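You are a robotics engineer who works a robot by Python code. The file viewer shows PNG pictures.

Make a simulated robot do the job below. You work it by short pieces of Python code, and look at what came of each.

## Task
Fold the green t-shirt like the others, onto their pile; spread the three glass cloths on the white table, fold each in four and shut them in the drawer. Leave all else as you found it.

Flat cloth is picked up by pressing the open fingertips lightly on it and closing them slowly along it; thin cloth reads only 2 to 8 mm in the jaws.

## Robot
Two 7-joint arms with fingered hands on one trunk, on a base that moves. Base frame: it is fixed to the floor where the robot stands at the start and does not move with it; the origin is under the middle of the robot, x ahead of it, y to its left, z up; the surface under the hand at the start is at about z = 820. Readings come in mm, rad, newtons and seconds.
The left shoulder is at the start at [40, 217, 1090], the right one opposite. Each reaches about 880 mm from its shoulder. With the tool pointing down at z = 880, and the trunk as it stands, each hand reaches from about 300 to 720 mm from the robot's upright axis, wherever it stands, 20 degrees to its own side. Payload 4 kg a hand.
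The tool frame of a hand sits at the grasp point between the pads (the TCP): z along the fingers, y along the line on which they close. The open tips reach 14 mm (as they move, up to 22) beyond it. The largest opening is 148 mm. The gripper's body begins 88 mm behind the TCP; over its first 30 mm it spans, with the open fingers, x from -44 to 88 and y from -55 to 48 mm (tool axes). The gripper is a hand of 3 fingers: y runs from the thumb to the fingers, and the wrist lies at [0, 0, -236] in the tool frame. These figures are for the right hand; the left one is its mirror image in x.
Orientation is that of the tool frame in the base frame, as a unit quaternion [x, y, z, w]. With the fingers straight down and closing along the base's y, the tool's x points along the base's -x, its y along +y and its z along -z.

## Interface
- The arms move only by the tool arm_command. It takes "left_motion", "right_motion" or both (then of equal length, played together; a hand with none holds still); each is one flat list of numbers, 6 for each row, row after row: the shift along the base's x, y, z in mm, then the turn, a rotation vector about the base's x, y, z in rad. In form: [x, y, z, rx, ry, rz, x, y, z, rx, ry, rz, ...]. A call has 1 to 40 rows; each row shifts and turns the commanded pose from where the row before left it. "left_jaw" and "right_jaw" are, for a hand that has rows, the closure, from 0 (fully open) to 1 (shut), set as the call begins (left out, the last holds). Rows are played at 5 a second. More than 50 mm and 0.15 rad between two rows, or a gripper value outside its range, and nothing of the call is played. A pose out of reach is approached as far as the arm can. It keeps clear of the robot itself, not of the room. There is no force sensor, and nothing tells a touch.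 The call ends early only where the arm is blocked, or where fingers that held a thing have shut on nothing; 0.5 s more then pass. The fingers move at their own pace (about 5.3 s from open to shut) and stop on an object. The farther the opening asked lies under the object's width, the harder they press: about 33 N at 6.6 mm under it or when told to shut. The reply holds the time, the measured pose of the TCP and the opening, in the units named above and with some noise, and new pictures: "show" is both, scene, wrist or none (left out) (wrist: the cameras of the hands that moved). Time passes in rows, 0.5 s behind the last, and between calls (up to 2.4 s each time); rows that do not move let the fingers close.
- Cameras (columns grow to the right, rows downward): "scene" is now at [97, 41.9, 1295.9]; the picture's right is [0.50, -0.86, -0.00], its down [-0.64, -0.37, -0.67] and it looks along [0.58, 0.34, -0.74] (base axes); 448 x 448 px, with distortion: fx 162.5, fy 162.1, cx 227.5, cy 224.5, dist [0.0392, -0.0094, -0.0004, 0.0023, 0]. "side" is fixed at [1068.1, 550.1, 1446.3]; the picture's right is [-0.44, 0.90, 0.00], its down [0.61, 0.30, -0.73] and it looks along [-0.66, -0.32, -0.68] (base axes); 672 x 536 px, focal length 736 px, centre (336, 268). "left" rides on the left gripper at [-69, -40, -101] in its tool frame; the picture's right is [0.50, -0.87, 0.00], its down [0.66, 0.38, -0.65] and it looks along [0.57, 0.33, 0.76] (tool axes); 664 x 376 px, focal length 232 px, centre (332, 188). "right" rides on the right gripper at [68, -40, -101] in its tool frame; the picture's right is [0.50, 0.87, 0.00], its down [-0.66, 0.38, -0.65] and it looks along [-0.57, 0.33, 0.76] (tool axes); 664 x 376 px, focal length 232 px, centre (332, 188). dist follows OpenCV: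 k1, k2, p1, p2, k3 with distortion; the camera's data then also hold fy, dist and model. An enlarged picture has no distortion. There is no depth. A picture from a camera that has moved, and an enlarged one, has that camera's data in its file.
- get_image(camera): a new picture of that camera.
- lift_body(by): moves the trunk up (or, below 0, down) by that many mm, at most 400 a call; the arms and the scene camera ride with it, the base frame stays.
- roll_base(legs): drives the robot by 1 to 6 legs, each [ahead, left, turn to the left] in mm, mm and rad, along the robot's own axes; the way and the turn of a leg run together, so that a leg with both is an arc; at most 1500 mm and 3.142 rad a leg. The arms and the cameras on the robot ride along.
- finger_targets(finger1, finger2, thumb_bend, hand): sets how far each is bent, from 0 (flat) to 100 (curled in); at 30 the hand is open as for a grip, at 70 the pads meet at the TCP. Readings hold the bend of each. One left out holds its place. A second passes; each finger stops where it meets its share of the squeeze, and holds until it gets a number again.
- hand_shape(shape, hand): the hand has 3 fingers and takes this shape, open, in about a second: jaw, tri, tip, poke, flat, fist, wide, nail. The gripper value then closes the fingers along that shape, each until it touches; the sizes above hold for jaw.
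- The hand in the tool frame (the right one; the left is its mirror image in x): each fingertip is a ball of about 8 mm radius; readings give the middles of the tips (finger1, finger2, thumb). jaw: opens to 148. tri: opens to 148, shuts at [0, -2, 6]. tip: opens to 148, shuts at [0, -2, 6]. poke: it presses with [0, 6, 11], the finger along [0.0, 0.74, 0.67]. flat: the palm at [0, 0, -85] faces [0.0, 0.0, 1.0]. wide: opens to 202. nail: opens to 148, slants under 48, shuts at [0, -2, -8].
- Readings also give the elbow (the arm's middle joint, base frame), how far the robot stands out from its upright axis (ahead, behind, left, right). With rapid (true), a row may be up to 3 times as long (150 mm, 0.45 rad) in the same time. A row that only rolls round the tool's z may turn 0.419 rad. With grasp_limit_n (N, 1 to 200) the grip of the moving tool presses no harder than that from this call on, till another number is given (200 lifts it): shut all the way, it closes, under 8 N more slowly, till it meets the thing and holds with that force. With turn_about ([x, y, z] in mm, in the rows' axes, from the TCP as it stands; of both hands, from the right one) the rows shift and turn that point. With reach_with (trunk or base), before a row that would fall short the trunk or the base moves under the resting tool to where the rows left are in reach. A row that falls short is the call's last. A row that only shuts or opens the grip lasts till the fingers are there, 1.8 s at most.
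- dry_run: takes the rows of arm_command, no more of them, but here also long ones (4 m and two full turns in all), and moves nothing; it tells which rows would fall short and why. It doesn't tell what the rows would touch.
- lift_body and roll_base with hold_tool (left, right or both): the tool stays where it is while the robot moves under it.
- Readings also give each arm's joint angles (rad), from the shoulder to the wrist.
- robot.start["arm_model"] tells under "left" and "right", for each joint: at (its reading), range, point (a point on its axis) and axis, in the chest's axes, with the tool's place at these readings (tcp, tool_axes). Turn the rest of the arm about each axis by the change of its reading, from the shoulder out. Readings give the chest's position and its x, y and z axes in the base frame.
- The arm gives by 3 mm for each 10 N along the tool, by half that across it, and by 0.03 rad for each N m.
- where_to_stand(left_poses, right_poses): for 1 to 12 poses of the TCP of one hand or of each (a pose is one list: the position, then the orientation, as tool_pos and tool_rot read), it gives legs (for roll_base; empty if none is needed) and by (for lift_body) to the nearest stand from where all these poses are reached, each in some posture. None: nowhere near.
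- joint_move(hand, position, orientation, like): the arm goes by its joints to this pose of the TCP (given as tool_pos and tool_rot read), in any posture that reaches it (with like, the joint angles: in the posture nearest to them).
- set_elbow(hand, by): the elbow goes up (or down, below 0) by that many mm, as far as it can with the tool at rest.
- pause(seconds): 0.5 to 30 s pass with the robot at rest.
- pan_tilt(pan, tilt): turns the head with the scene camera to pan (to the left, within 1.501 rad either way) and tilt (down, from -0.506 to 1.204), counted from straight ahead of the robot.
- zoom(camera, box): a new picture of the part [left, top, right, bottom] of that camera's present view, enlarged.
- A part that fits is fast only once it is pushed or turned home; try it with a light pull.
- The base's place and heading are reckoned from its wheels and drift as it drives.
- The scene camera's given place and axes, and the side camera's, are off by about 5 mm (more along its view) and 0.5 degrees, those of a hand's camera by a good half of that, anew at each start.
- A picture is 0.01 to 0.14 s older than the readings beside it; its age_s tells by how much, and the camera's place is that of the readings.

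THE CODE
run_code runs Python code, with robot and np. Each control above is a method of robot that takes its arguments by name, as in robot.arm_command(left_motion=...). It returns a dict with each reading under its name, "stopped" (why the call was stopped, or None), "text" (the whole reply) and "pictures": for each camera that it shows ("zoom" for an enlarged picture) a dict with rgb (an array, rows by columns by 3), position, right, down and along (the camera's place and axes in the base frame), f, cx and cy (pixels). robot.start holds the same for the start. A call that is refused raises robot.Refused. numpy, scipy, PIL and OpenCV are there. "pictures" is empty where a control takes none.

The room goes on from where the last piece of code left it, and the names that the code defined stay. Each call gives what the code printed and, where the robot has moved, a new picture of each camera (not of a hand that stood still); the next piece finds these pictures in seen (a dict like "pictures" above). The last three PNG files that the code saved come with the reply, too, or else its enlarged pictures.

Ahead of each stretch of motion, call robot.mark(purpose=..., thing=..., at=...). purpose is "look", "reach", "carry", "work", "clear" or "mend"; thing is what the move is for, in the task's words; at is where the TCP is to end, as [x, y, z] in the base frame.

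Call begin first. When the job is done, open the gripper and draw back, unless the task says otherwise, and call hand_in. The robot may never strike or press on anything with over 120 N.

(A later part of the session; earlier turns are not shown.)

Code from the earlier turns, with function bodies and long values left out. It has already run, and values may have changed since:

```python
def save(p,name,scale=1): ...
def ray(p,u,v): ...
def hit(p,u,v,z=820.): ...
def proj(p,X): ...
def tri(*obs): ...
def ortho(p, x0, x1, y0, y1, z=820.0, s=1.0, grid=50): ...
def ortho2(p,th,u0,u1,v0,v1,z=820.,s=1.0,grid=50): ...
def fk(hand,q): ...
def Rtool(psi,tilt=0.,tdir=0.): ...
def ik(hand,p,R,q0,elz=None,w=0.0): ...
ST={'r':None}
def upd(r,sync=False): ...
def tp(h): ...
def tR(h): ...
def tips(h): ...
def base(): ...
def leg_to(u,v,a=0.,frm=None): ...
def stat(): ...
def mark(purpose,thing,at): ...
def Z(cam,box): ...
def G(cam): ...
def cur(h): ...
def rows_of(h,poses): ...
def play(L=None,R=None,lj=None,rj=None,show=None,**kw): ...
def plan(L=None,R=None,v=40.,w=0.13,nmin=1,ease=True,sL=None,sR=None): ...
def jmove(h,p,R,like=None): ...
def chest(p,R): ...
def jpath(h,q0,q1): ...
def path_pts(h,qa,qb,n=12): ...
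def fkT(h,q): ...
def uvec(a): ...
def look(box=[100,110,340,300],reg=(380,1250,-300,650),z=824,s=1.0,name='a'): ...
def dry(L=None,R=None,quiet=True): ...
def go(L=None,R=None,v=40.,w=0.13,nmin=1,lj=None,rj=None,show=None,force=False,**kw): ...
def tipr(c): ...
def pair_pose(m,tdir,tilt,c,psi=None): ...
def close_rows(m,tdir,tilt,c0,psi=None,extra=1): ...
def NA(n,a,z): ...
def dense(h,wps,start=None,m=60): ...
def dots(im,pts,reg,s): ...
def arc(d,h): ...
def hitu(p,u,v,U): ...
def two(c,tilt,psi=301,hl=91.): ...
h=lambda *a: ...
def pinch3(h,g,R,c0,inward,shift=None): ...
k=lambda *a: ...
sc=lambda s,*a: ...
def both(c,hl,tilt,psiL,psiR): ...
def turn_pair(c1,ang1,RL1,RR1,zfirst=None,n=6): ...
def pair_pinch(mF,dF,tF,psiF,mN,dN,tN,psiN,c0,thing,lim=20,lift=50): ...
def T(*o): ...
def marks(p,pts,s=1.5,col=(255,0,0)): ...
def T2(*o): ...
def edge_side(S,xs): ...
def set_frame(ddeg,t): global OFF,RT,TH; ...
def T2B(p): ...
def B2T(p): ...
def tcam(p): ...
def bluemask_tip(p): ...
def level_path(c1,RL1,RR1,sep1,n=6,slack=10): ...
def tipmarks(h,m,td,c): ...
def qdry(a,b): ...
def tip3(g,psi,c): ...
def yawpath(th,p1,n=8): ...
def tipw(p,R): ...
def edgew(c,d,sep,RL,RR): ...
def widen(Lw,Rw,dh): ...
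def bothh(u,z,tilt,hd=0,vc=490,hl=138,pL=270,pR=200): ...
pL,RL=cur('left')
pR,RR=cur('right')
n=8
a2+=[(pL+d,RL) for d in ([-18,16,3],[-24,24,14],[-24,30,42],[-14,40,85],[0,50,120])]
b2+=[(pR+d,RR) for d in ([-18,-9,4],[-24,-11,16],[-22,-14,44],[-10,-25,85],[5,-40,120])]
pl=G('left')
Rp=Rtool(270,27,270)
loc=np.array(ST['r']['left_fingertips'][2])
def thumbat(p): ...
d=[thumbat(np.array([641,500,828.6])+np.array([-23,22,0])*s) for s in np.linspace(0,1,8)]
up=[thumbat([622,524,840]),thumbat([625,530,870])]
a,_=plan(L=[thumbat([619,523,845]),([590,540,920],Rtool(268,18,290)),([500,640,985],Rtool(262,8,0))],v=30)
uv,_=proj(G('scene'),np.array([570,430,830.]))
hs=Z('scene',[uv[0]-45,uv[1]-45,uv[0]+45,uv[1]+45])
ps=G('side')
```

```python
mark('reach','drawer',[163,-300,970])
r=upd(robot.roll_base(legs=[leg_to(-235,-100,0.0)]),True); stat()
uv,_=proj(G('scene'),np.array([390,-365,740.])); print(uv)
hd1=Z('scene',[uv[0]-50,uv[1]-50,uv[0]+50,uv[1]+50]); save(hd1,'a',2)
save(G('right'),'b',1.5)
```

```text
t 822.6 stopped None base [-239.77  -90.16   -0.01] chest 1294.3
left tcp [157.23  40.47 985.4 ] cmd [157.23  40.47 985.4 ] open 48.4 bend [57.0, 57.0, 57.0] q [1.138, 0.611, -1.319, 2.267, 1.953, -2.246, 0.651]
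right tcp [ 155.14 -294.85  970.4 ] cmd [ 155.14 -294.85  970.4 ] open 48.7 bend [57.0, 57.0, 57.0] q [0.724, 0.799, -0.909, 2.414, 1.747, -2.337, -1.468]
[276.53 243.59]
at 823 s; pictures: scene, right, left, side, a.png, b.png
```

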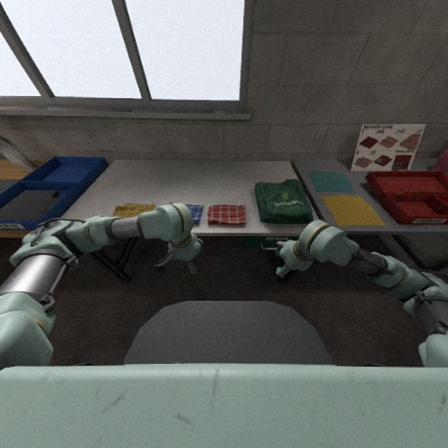

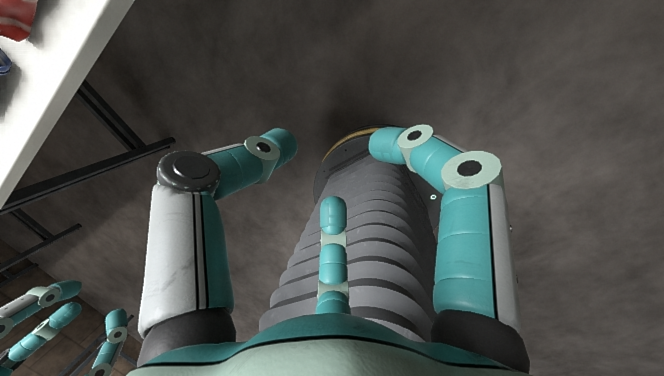

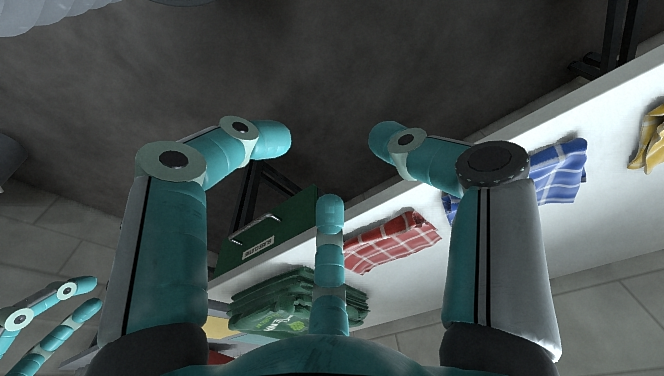

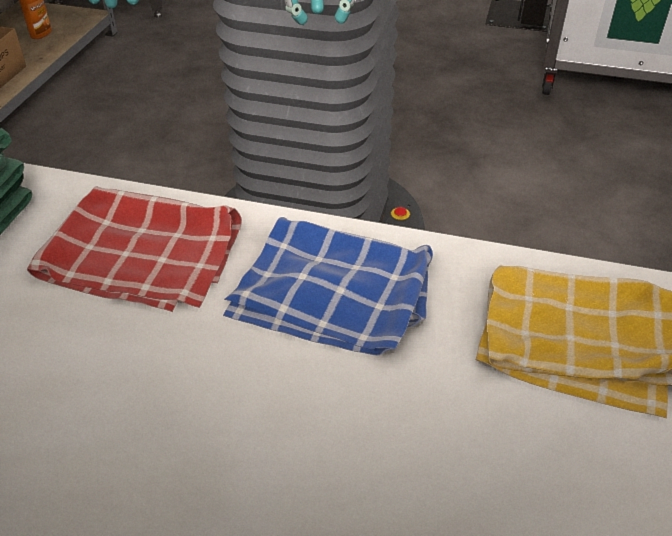

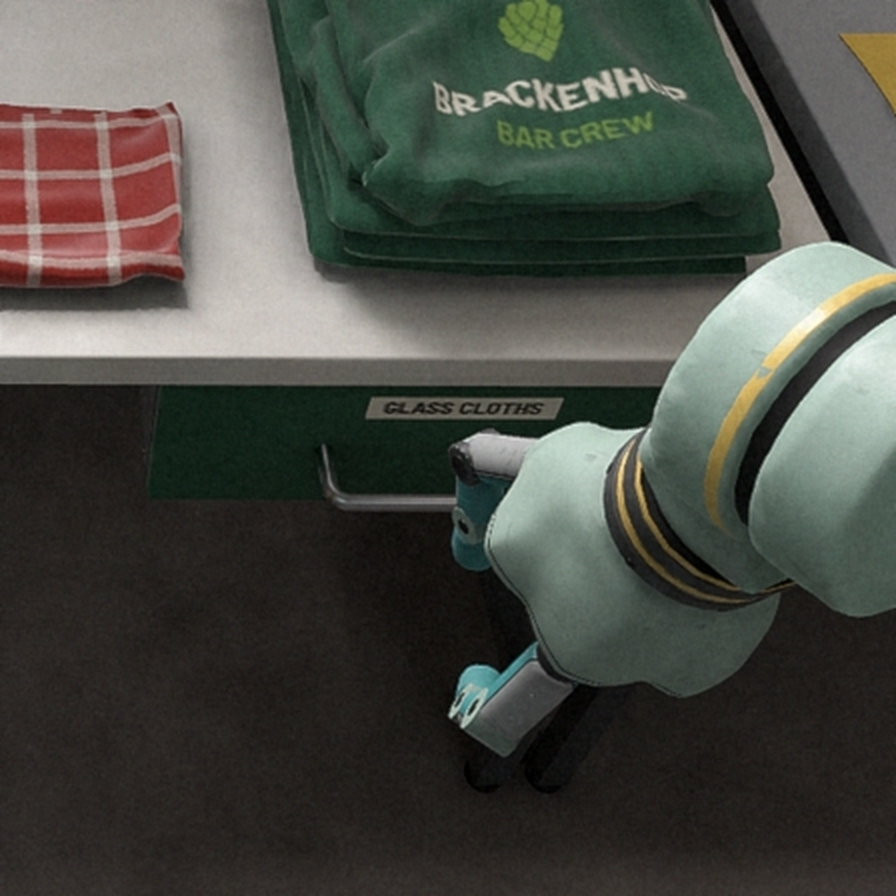

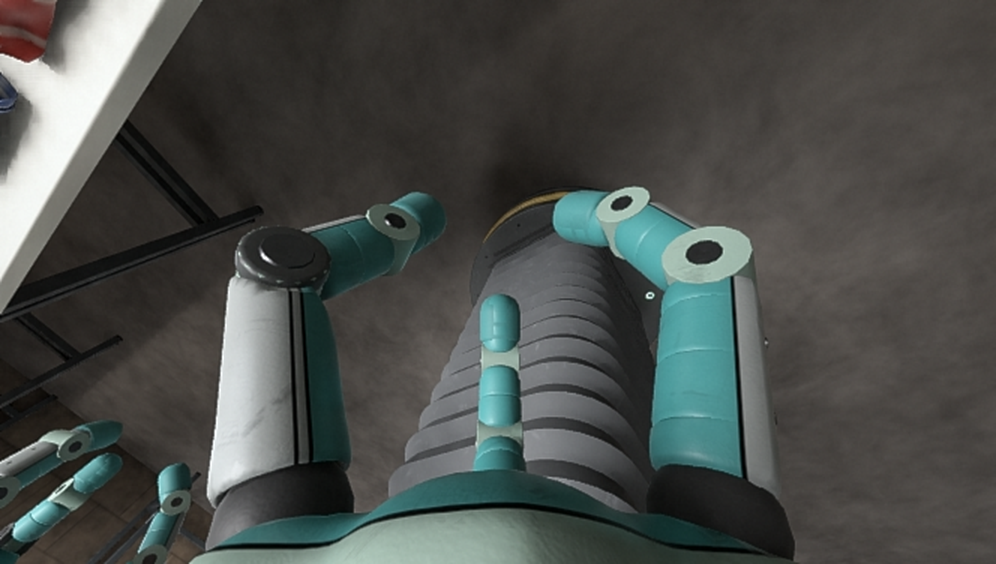

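```python
zl=Z('left',[205,175,335,285]); save(zl,'a',1.5)
ps=G('side')
uv,_=proj(G('scene'),np.array([520,-60,825.])); hs=Z('scene',[uv[0]-70,uv[1]-70,uv[0]+70,uv[1]+70])
o1=ortho(hs,380,700,-300,350,z=823,s=1.5); o2=ortho(ps,380,700,-300,350,z=823,s=1.5)
save(np.vstack([o1,o2]),'b')
print(hit(hd1,10/2,355/2,821),hit(hd1,670/2,359/2,821))
```

```text
[406.25 -84.66 821.  ] [ 401.56 -474.6   821.  ]
at 823 s; pictures: a.png, b.png
```

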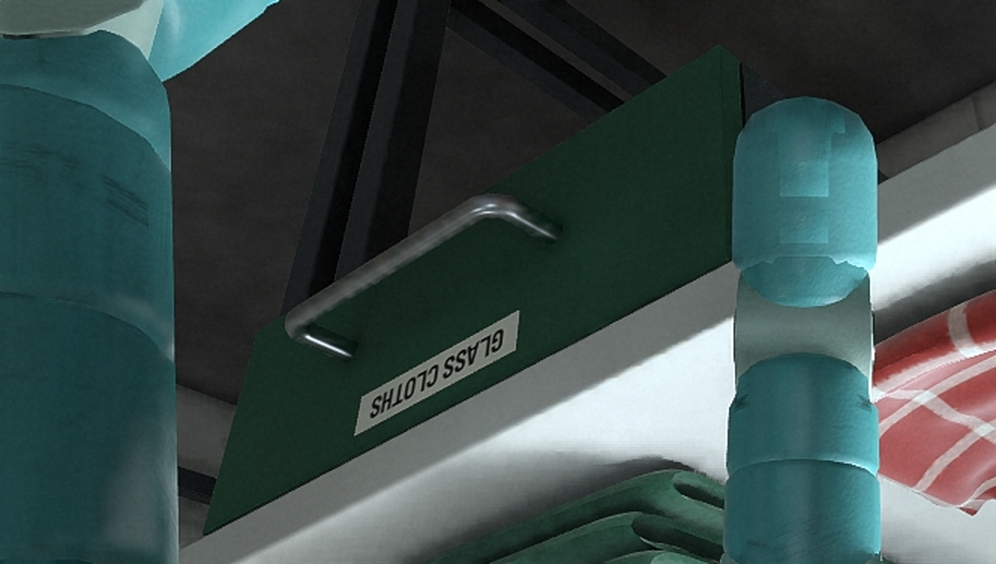

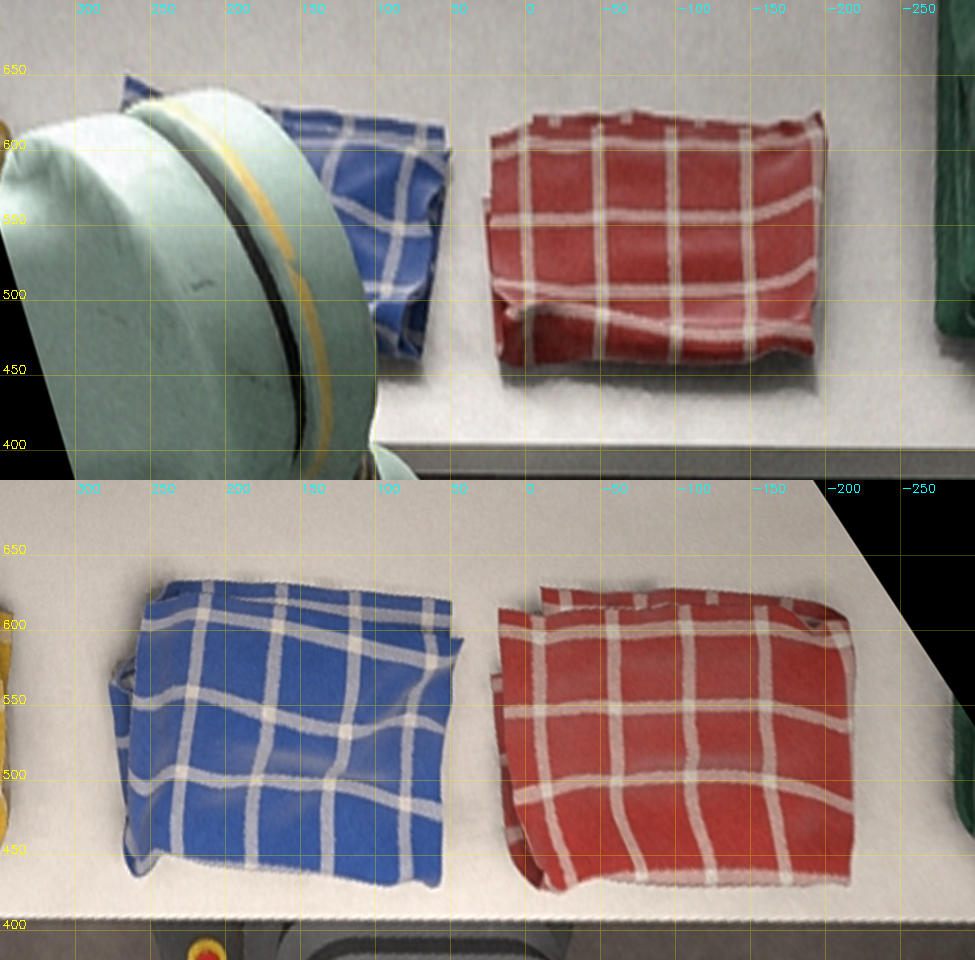

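```python
for n,q,r in [('post',(322,450),(558,235)),('corner',(338,502),(497,203)),('panel BL',(147,498),(722,47)),('label BL',(364,419),(521,310)),('label BR',(556,419),(361,396)),('label TR',(563,398),(354,436))]:
    print(n,T2((hd1,2,*q),(zl,1.5,*r)))
for z in (720,725,730): print(z,hit(zl,293/1.5,325/1.5,z),hit(zl,355/1.5,352/1.5,z),hit(zl,400/1.5,256/1.5,z),hit(hd1,420/2,503/2,z))
```

```text
post (array([ 403.3, -283. ,  728.6]), [1.7, 1.7])
corner (array([ 368.1, -288.7,  724.2]), [2.6, 2.6])
panel BL (array([ 405. , -175.3,  670. ]), [1.4, 1.4])
label BL (array([ 402.4, -303.8,  762.6]), [1.2, 1.2])
label BR (array([ 402.4, -423.8,  761.1]), [0.7, 0.7])
label TR (array([ 401.1, -421.2,  784.6]), [0.7, 0.7])
720 [ 372.39 -451.68  720.  ] [ 412.32 -452.49  720.  ] [ 370.93 -361.5   720.  ] [ 366.8  -341.22  720.  ]
725 [ 368.32 -444.14  725.  ] [ 407.7  -444.93  725.  ] [ 366.88 -355.21  725.  ] [ 363.62 -339.6   725.  ]
730 [ 364.25 -436.6   730.  ] [ 403.07 -437.38  730.  ] [ 362.83 -348.93  730.  ] [ 360.43 -337.98  730.  ]
at 823 s; pictures: none, as the robot has not moved
```

```python
bar=np.array([364,-362,727.]); Rh=Rtool(180,36,0); gH=bar+2*Rh[:,2]+5.5*Rh[:,1]
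_,b=plan(R=[([235,-345,890],Rtool(190,28,0)),(gH-45*Rh[:,2],Rh)],v=34)
_,b2=plan(R=[([235,-345,890],Rtool(190,28,0)),(gH-45*Rh[:,2],Rh),(gH,Rh),(gH-[290,0,0],Rh)],v=34)
print(dry(None,b2))
if qdry(None,b):
    mark('reach','drawer',gH)
    play(None,b,rj=0.74); stat()
    pr=G('right'); Tn=tips('right')+45*Rh[:,2]
    save(marks(pr,[bar,bar+[0,60,0],bar-[0,60,0]]+list(Tn)),'a')
    uv,_=proj(G('scene'),bar); hd2=Z('scene',[uv[0]-30,uv[1]-30,uv[0]+30,uv[1]+30]); save(hd2,'b',2)
    zl=Z('left',[205,175,335,285]); save(marks(zl,list(Tn)+[bar]),'c')
```

```text
True
t 825.6 stopped None base [-239.77  -90.16   -0.01] chest 1294.3
left tcp [156.9   40.32 985.5 ] cmd [157.23  40.47 985.4 ] open 48.4 bend [57.0, 57.0, 57.0] q [1.138, 0.611, -1.319, 2.267, 1.953, -2.246, 0.651]
right tcp [ 333.64 -362.31  758.6 ] cmd [ 334.28 -362.    758.55] open 37.9 bend [60.0, 60.0, 60.0] q [0.368, 0.536, -0.663, 1.464, 0.581, -1.089, -2.224]
at 826 s; pictures: scene, right, side, a.png, b.png, c.png
```

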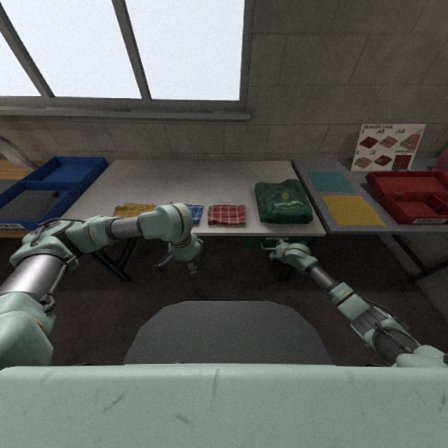

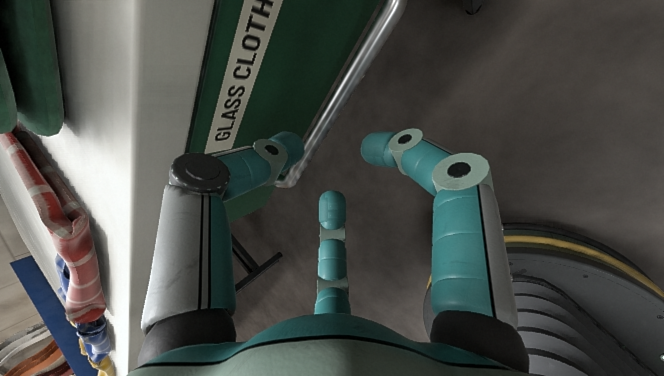

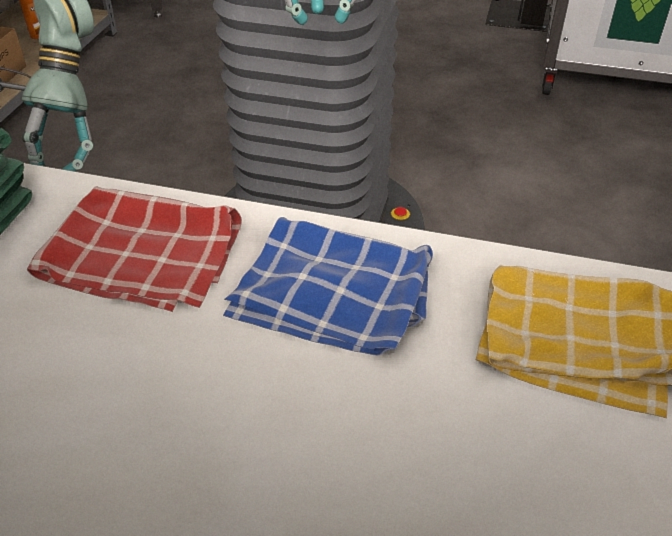

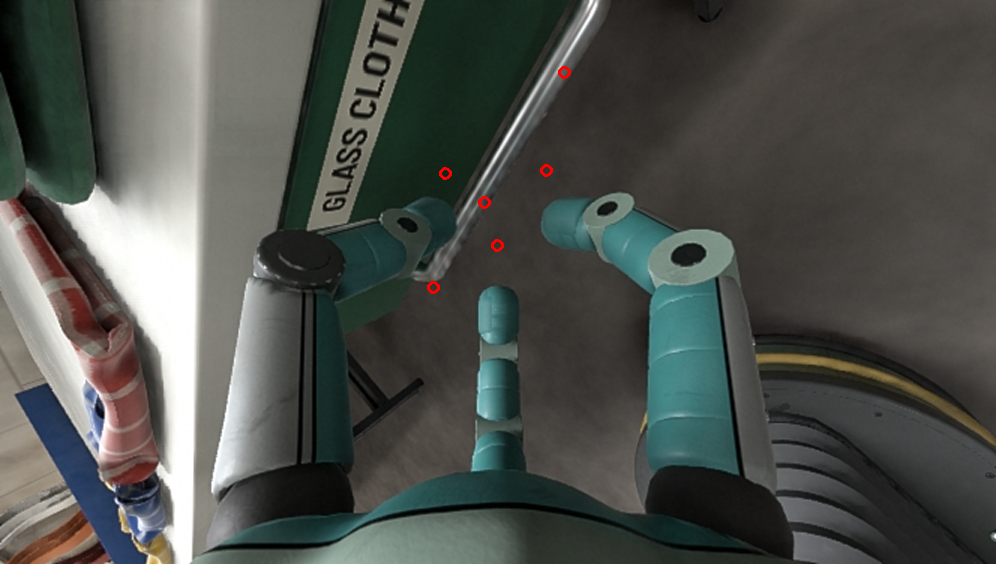

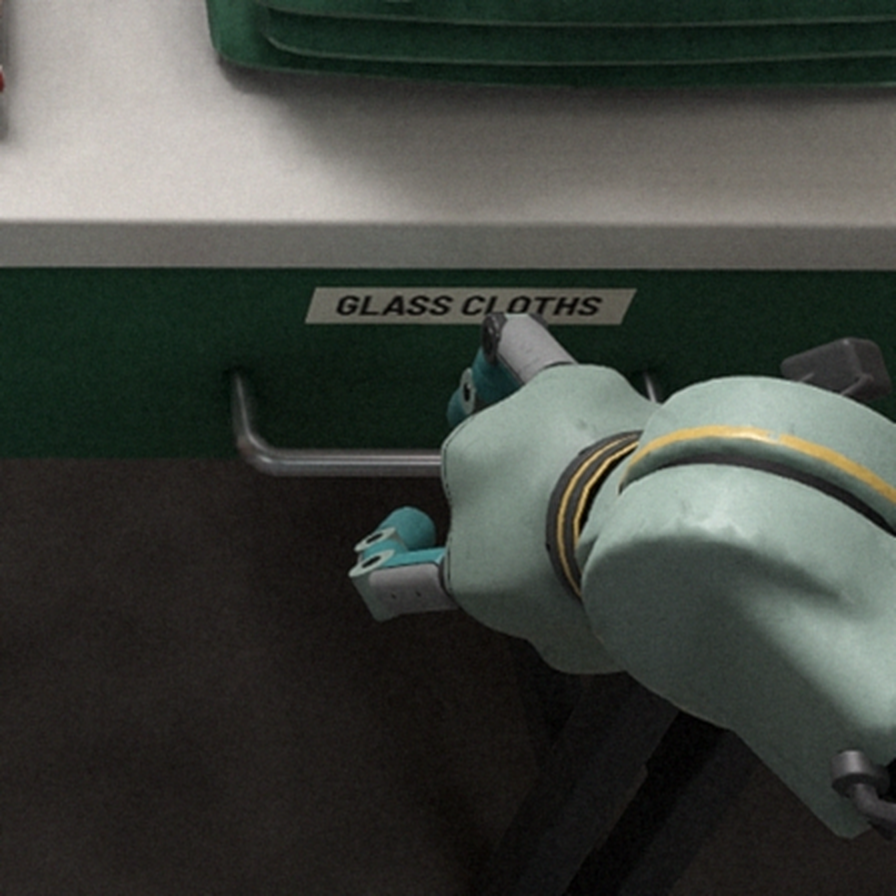

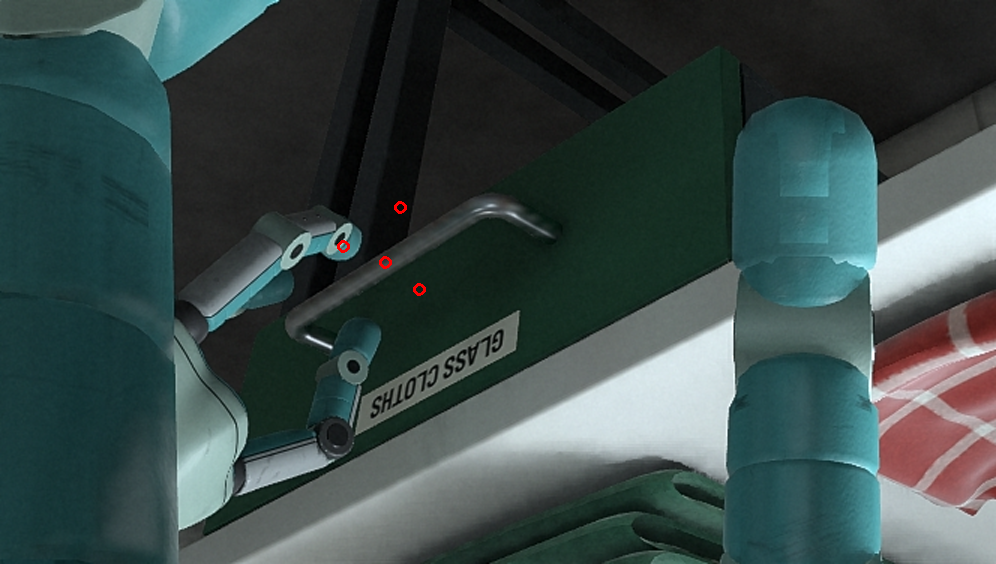

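```python
bar=np.array([366.5,-362,727.]); gH=bar+2*Rh[:,2]+5.5*Rh[:,1]
go(R=[(gH,Rh)],v=14)
mark('work','drawer (grip handle)',gH)
play(None,[(gH,Rh)]*4,rj=1,grasp_limit_n=30); stat(); print(tips('right'))
save(Z('left',[205,175,335,285]),'c',1.5)
mark('work','drawer (pull open)',gH-[280,0,0])
_,b=plan(R=[(gH-[25,0,0],Rh)],v=7); ok=play(None,b); stat()
```

```text
t 830.0 stopped None base [-239.77  -90.16   -0.01] chest 1294.3
left tcp [156.82  40.44 985.5 ] cmd [157.23  40.47 985.4 ] open 48.4 bend [57.0, 57.0, 57.0] q [1.14, 0.611, -1.321, 2.269, 1.953, -2.246, 0.653]
right tcp [ 362.88 -362.73  722.3 ] cmd [ 363.23 -362.    722.15] open 11.6 bend [71.0, 71.0, 64.0] q [0.454, 0.459, -0.717, 1.196, 0.546, -0.899, -2.325]
[[ 363.81 -368.93  716.29]
 [ 362.96 -358.54  715.92]
 [ 379.04 -362.72  728.15]]
t 831.4 stopped None base [-239.77  -90.16   -0.01] chest 1294.3
left tcp [156.93  40.52 985.5 ] cmd [157.23  40.47 985.4 ] open 48.4 bend [57.0, 57.0, 57.0] q [1.138, 0.611, -1.319, 2.267, 1.953, -2.246, 0.651]
right tcp [ 340.2  -362.52  725.1 ] cmd [ 338.23 -362.    722.15] open 11.5 bend [71.0, 71.0, 64.0] q [0.387, 0.496, -0.702, 1.311, 0.517, -0.939, -2.267]
at 831 s; pictures: scene, right, side, c.png
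```

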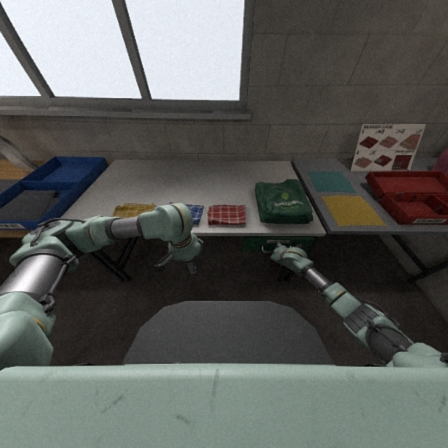

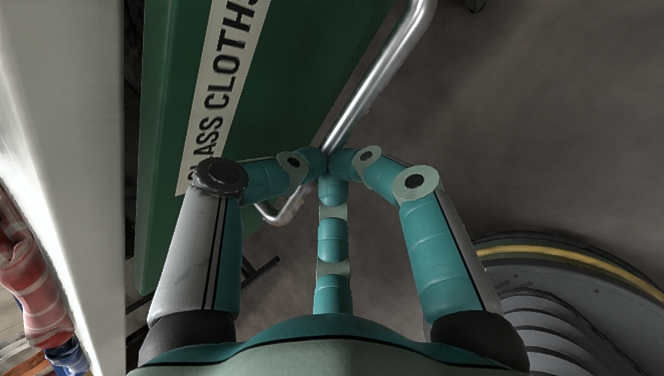

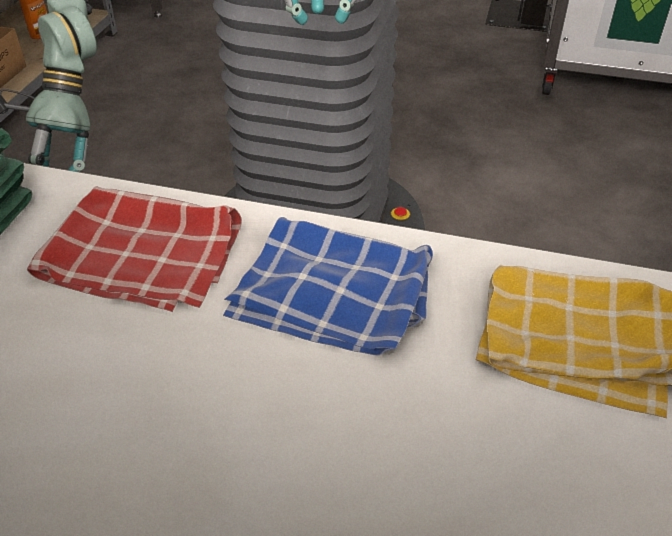

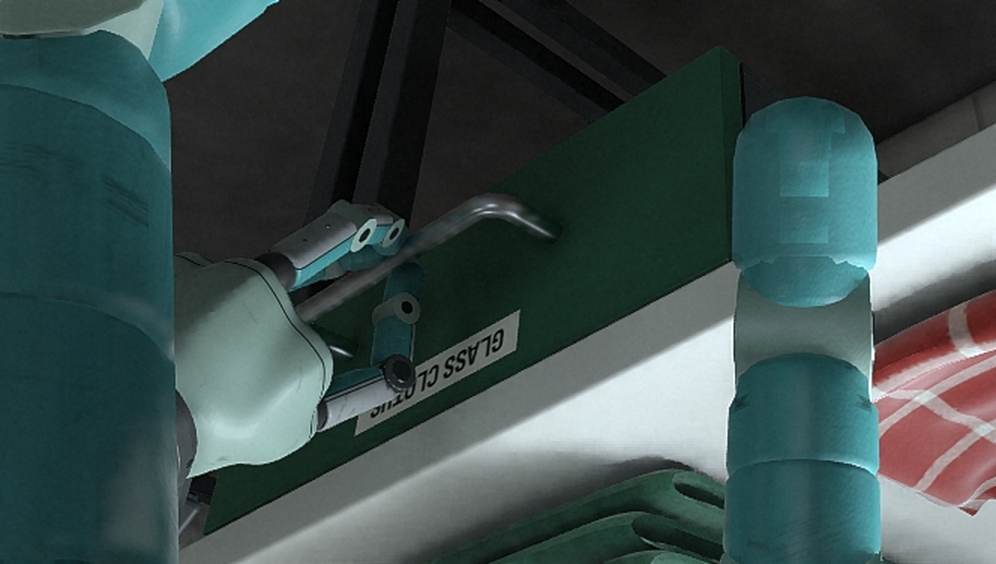

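```python
save(Z('right',[260,100,400,220]),'a',1.5)
ax=np.array([-1,-0.008,0])*-1; ax=np.array([-1,0.008,0])
_,b=plan(R=[(gH+ax*200,Rh)],v=16); ok=play(None,b); stat()
save(G('right'),'b',1.5)
uv,_=proj(G('scene'),np.array([300,-362,730.])); hd2=Z('scene',[uv[0]-60,uv[1]-60,uv[0]+60,uv[1]+60]); save(hd2,'c',2)
```

```text
t 834.3 stopped None base [-239.77  -90.16   -0.01] chest 1294.2
left tcp [156.77  40.14 985.7 ] cmd [157.23  40.47 985.4 ] open 48.4 bend [57.0, 57.0, 57.0] q [1.138, 0.611, -1.319, 2.264, 1.953, -2.246, 0.648]
right tcp [ 165.59 -362.06  724.7 ] cmd [ 163.23 -360.4   722.15] open 11.5 bend [71.0, 71.0, 64.0] q [-0.094, 0.642, -0.585, 1.843, 0.286, -1.061, -2.019]
at 834 s; pictures: scene, right, side, a.png, b.png, c.png
```

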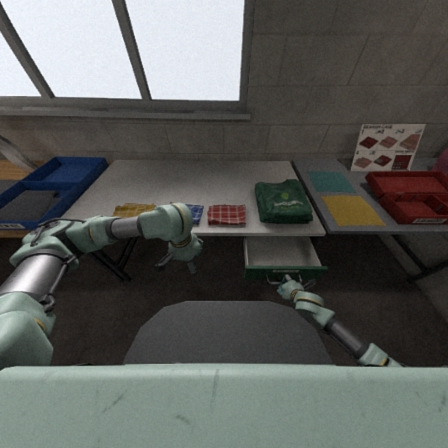

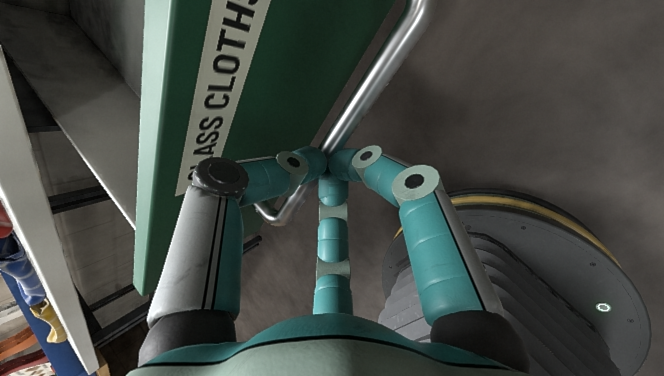

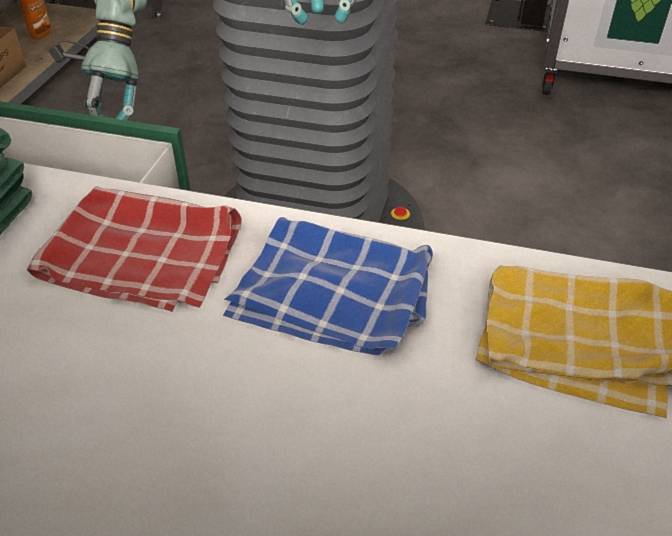

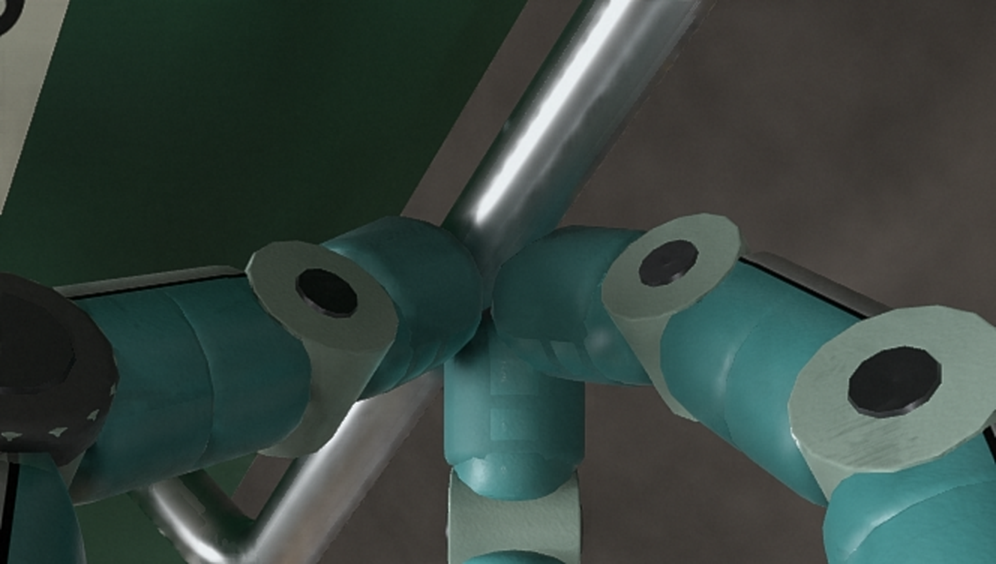

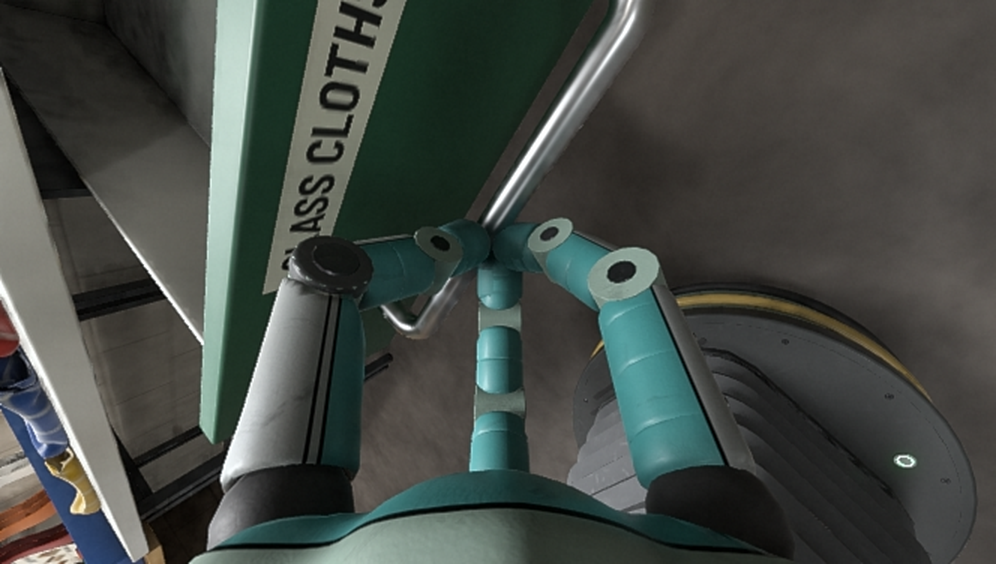

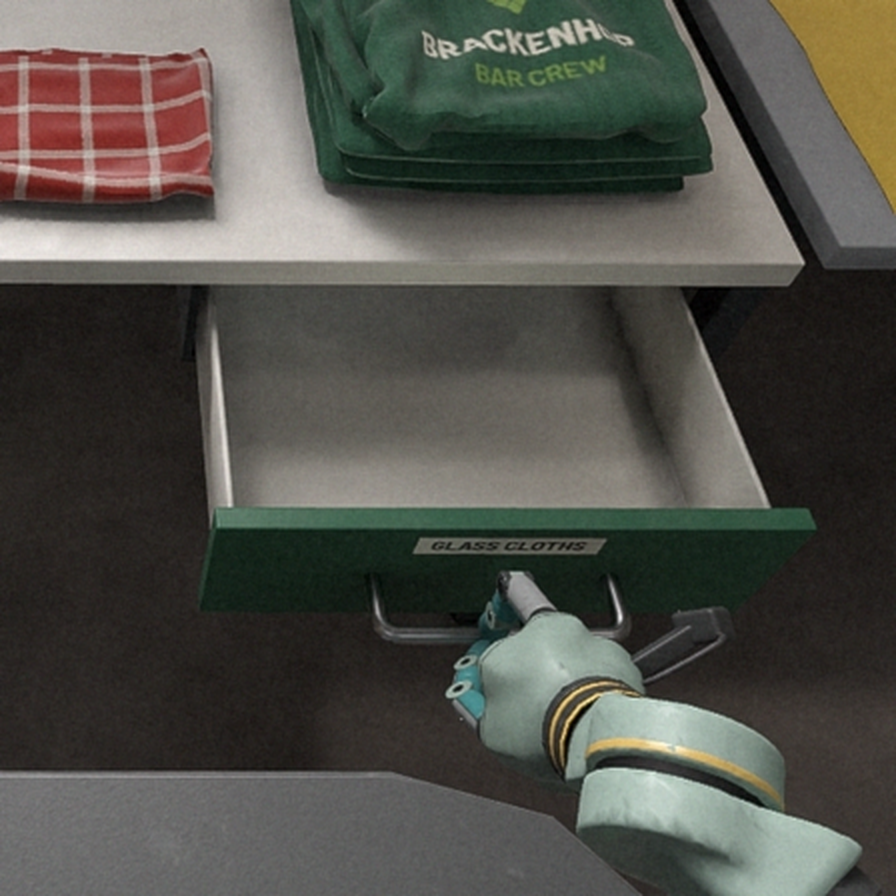

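```python
ax=np.array([-1,0.002,0])
_,b=plan(R=[(gH+ax*300+[0,0,1],Rh)],v=8); print(dry(None,b))
for part in (b[:6],b[6:10],b[10:]):
    ok=play(None,part); lag=tp('right')-cur('right')[0]; print(tp('right'),lag,ST['r']['right_opening'])
    if not ok or lag[0]>5.5: break
stat()
uv,_=proj(G('scene'),np.array([300,-362,730.])); hd2=Z('scene',[uv[0]-60,uv[1]-60,uv[0]+60,uv[1]+60]); save(hd2,'c',2)
```

```text
True
[ 122.19 -361.97  724.8 ] [ 1.27 -1.14  2.23] 11.5
[  91.66 -361.93  724.7 ] [ 1.51 -0.8   1.82] 11.5
[  63.98 -361.88  724.8 ] [ 0.75 -0.48  1.65] 11.3
t 838.4 stopped None base [-239.77  -90.16   -0.01] chest 1294.0
left tcp [156.8   40.34 985.6 ] cmd [157.23  40.47 985.4 ] open 48.4 bend [57.0, 57.0, 57.0] q [1.138, 0.611, -1.318, 2.264, 1.955, -2.246, 0.648]
right tcp [  63.98 -361.88  724.8 ] cmd [  63.23 -361.4   723.15] open 11.3 bend [71.0, 71.0, 65.0] q [-0.384, 0.684, -0.532, 2.014, 0.08, -1.021, -1.918]
at 838 s; pictures: scene, right, side, c.png
```

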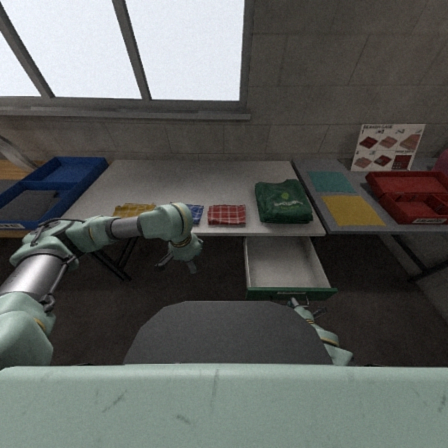

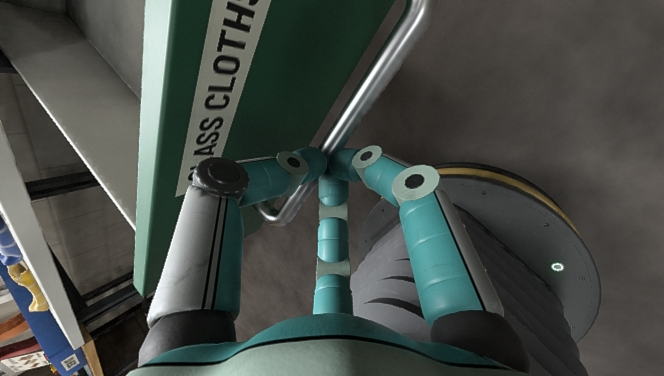

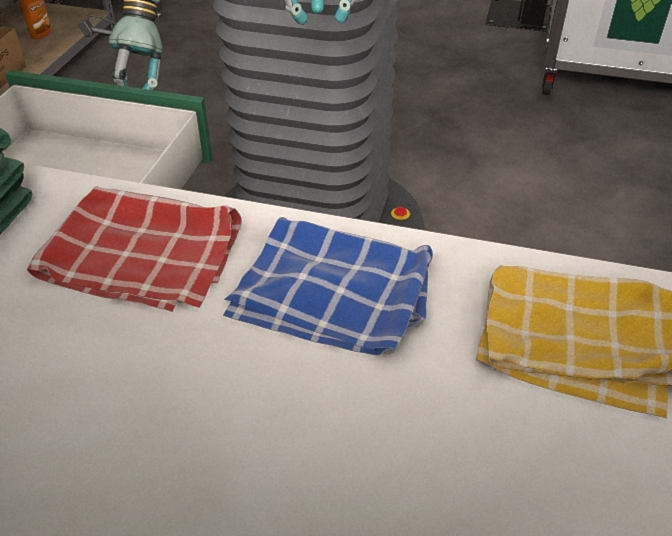

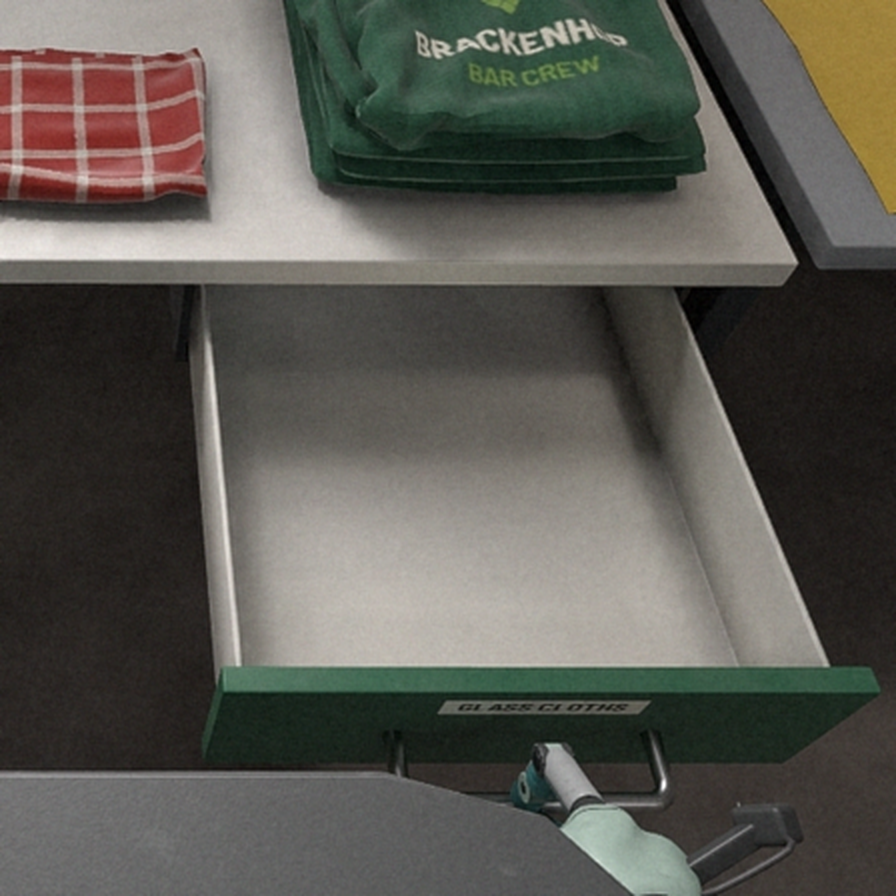

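```python
zs=Z('side',[0,50,230,234]); save(zs,'a',1.5)
ps=G('side')
```

```text
at 838 s; pictures: a.png
```

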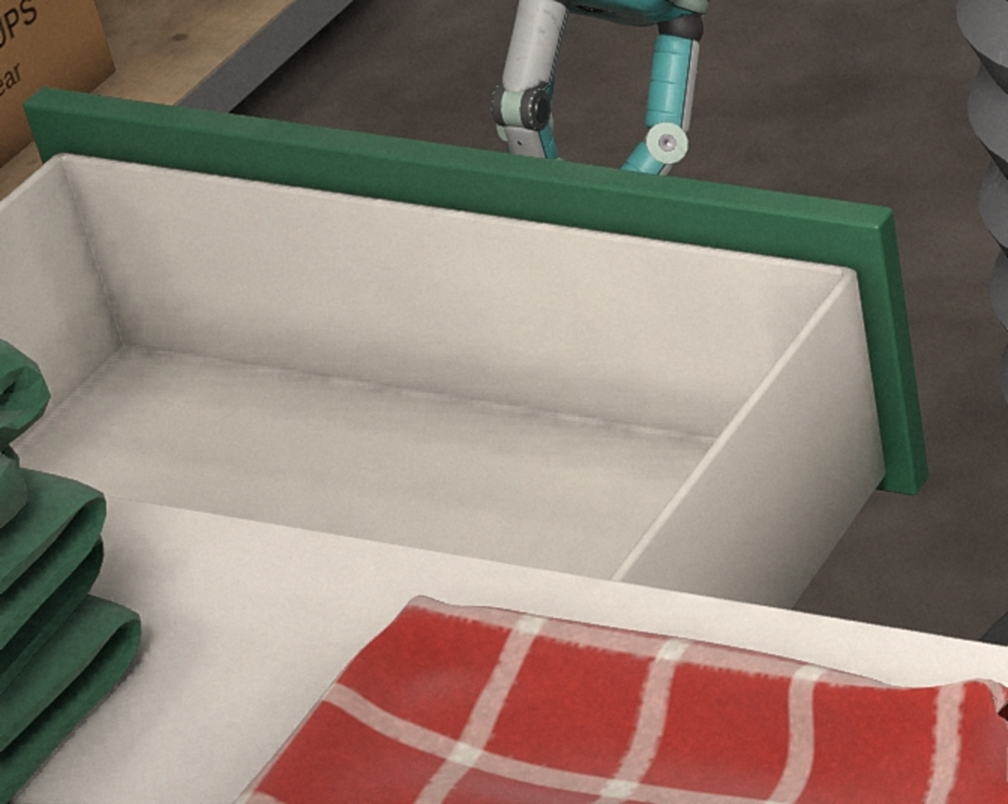

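```python
def hitu(p,x,y,u):
    o,d=ray(p,x,y); return o+d*(u-o[0])/d[0]
def hitv(p,x,y,v):
    o,d=ray(p,x,y); return o+d*(v-o[1])/d[1]
print('panel top back L',T2((zs,1.5,880,228),(hd2,2,222,668)))
print('panel top back R',T2((zs,1.5,25,106),(hd2,2,866,668)))
print('panel top front L',T2((zs,1.5,892,209),(hd2,2,225,692)))
print('panel bottom front L',T2((zs,1.5,928,471),(hd2,2,205,760)))
for u in (122,126,130):
    print(u,'top L',hitu(zs,842/1.5,271/1.5,u),'top R',hitu(zs,62/1.5,160/1.5,u),'floor R',hitu(zs,124/1.5,344/1.5,u),'floor',hitu(zs,715/1.5,438/1.5,u))
for z in (680,686,692): print(z,hit(hd2,738/2,666/2,z),hit(hd2,605/2,290/2,z),hit(hd2,245/2,666/2,z))
for z in (765,772): print(z,hit(hd2,828/2,666/2,z),hit(hd2,678/2,290/2,z),hit(hd2,237/2,666/2,z),hit(hd2,205/2,300/2,z))
print('table edge',hit(hd2,100/2,261/2,821),hit(hd2,795/2,264/2,821),hitu(hd2,400/2,284/2,402))
```

```text
panel top back L (array([ 129.4, -180.2,  792.6]), [3.3, 3.3])
panel top back R (array([ 130.5, -556.9,  791.2]), [7.0, 7.0])
panel top front L (array([ 115.5, -180.7,  793.3]), [3.3, 3.3])
panel bottom front L (array([ 115.8, -180.1,  669.2]), [3.7, 3.7])
122 top L [ 122.   -206.79  765.62] top R [ 122.   -561.74  765.  ] floor R [ 122.   -561.12  674.66] floor [ 122.   -278.07  673.55]
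126 top L [ 126.   -204.73  768.26] top R [ 126.   -558.31  767.64] floor R [ 126.   -557.68  677.65] floor [ 126.   -275.73  676.54]
130 top L [ 130.   -202.67  770.89] top R [ 130.   -554.87  770.27] floor R [ 130.   -554.25  680.63] floor [ 130.   -273.4   679.53]
680 [ 169.3  -536.25  680.  ] [ 482.88 -539.17  680.  ] [ 170.7  -206.74  680.  ]
686 [ 167.09 -532.97  686.  ] [ 478.38 -535.87  686.  ] [ 168.49 -205.88  686.  ]
692 [ 164.89 -529.7   692.  ] [ 473.88 -532.57  692.  ] [ 166.27 -205.02  692.  ]
765 [ 137.86 -543.74  765.  ] [ 418.91 -547.23  765.  ] [ 139.37 -189.7   765.  ] [ 411.16 -191.48  765.  ]
772 [ 135.29 -539.4   772.  ] [ 413.66 -542.86  772.  ] [ 136.78 -188.74  772.  ] [ 405.99 -190.5   772.  ]
table edge [ 404.29 -112.01  821.  ] [ 399.45 -602.44  821.  ] [ 402.   -329.04  795.94]
at 838 s; pictures: none, as the robot has not moved
```

```python
pR,RR=cur('right')
mark('clear','drawer',[150,-250,960])
b=[(pR,RR)]*4+[(pR-RR[:,2]*s,RR) for s in (6,20,45)]
play(None,b,rj=0.72); print(tips('right'))
_,b=plan(R=[([55,-370,850],Rtool(180,25,0)),([170,-290,975],Rtool(180,14,0))],v=36)
if dry(None,b):
    play(None,b,rj=0.58)
    mark('reach','red glass cloth',[450,-165,836])
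    upd(robot.roll_base(legs=[leg_to(-190,-88,0.0)]),True)
    upd(robot.lift_body(by=-75),True); stat()
    uv,_=proj(G('scene'),np.array([520,-88,825.])); hs=Z('scene',[uv[0]-30,uv[1]-30,uv[0]+30,uv[1]+30]); save(hs,'a',2)
    zs=Z('side',[10,150,270,358]); save(zs,'b',1.5)
```

```text
[[  27.28 -387.32  747.53]
 [  27.7  -338.12  747.24]
 [  62.75 -362.79  773.55]]
t 847.6 stopped None base [-183.58  -84.22    0.  ] chest 1218.1
left tcp [204.07  45.06 910.7 ] cmd [204.07  45.06 910.7 ] open 48.4 bend [57.0, 57.0, 57.0] q [1.143, 0.613, -1.321, 2.271, 1.958, -2.246, 0.654]
right tcp [ 217.89 -287.39  900.4 ] cmd [ 217.89 -287.39  900.4 ] open 62.6 bend [53.0, 53.0, 53.0] q [0.785, 0.747, -0.916, 2.342, 1.887, -2.459, -0.958]
at 848 s; pictures: scene, right, left, side, a.png, b.png
```

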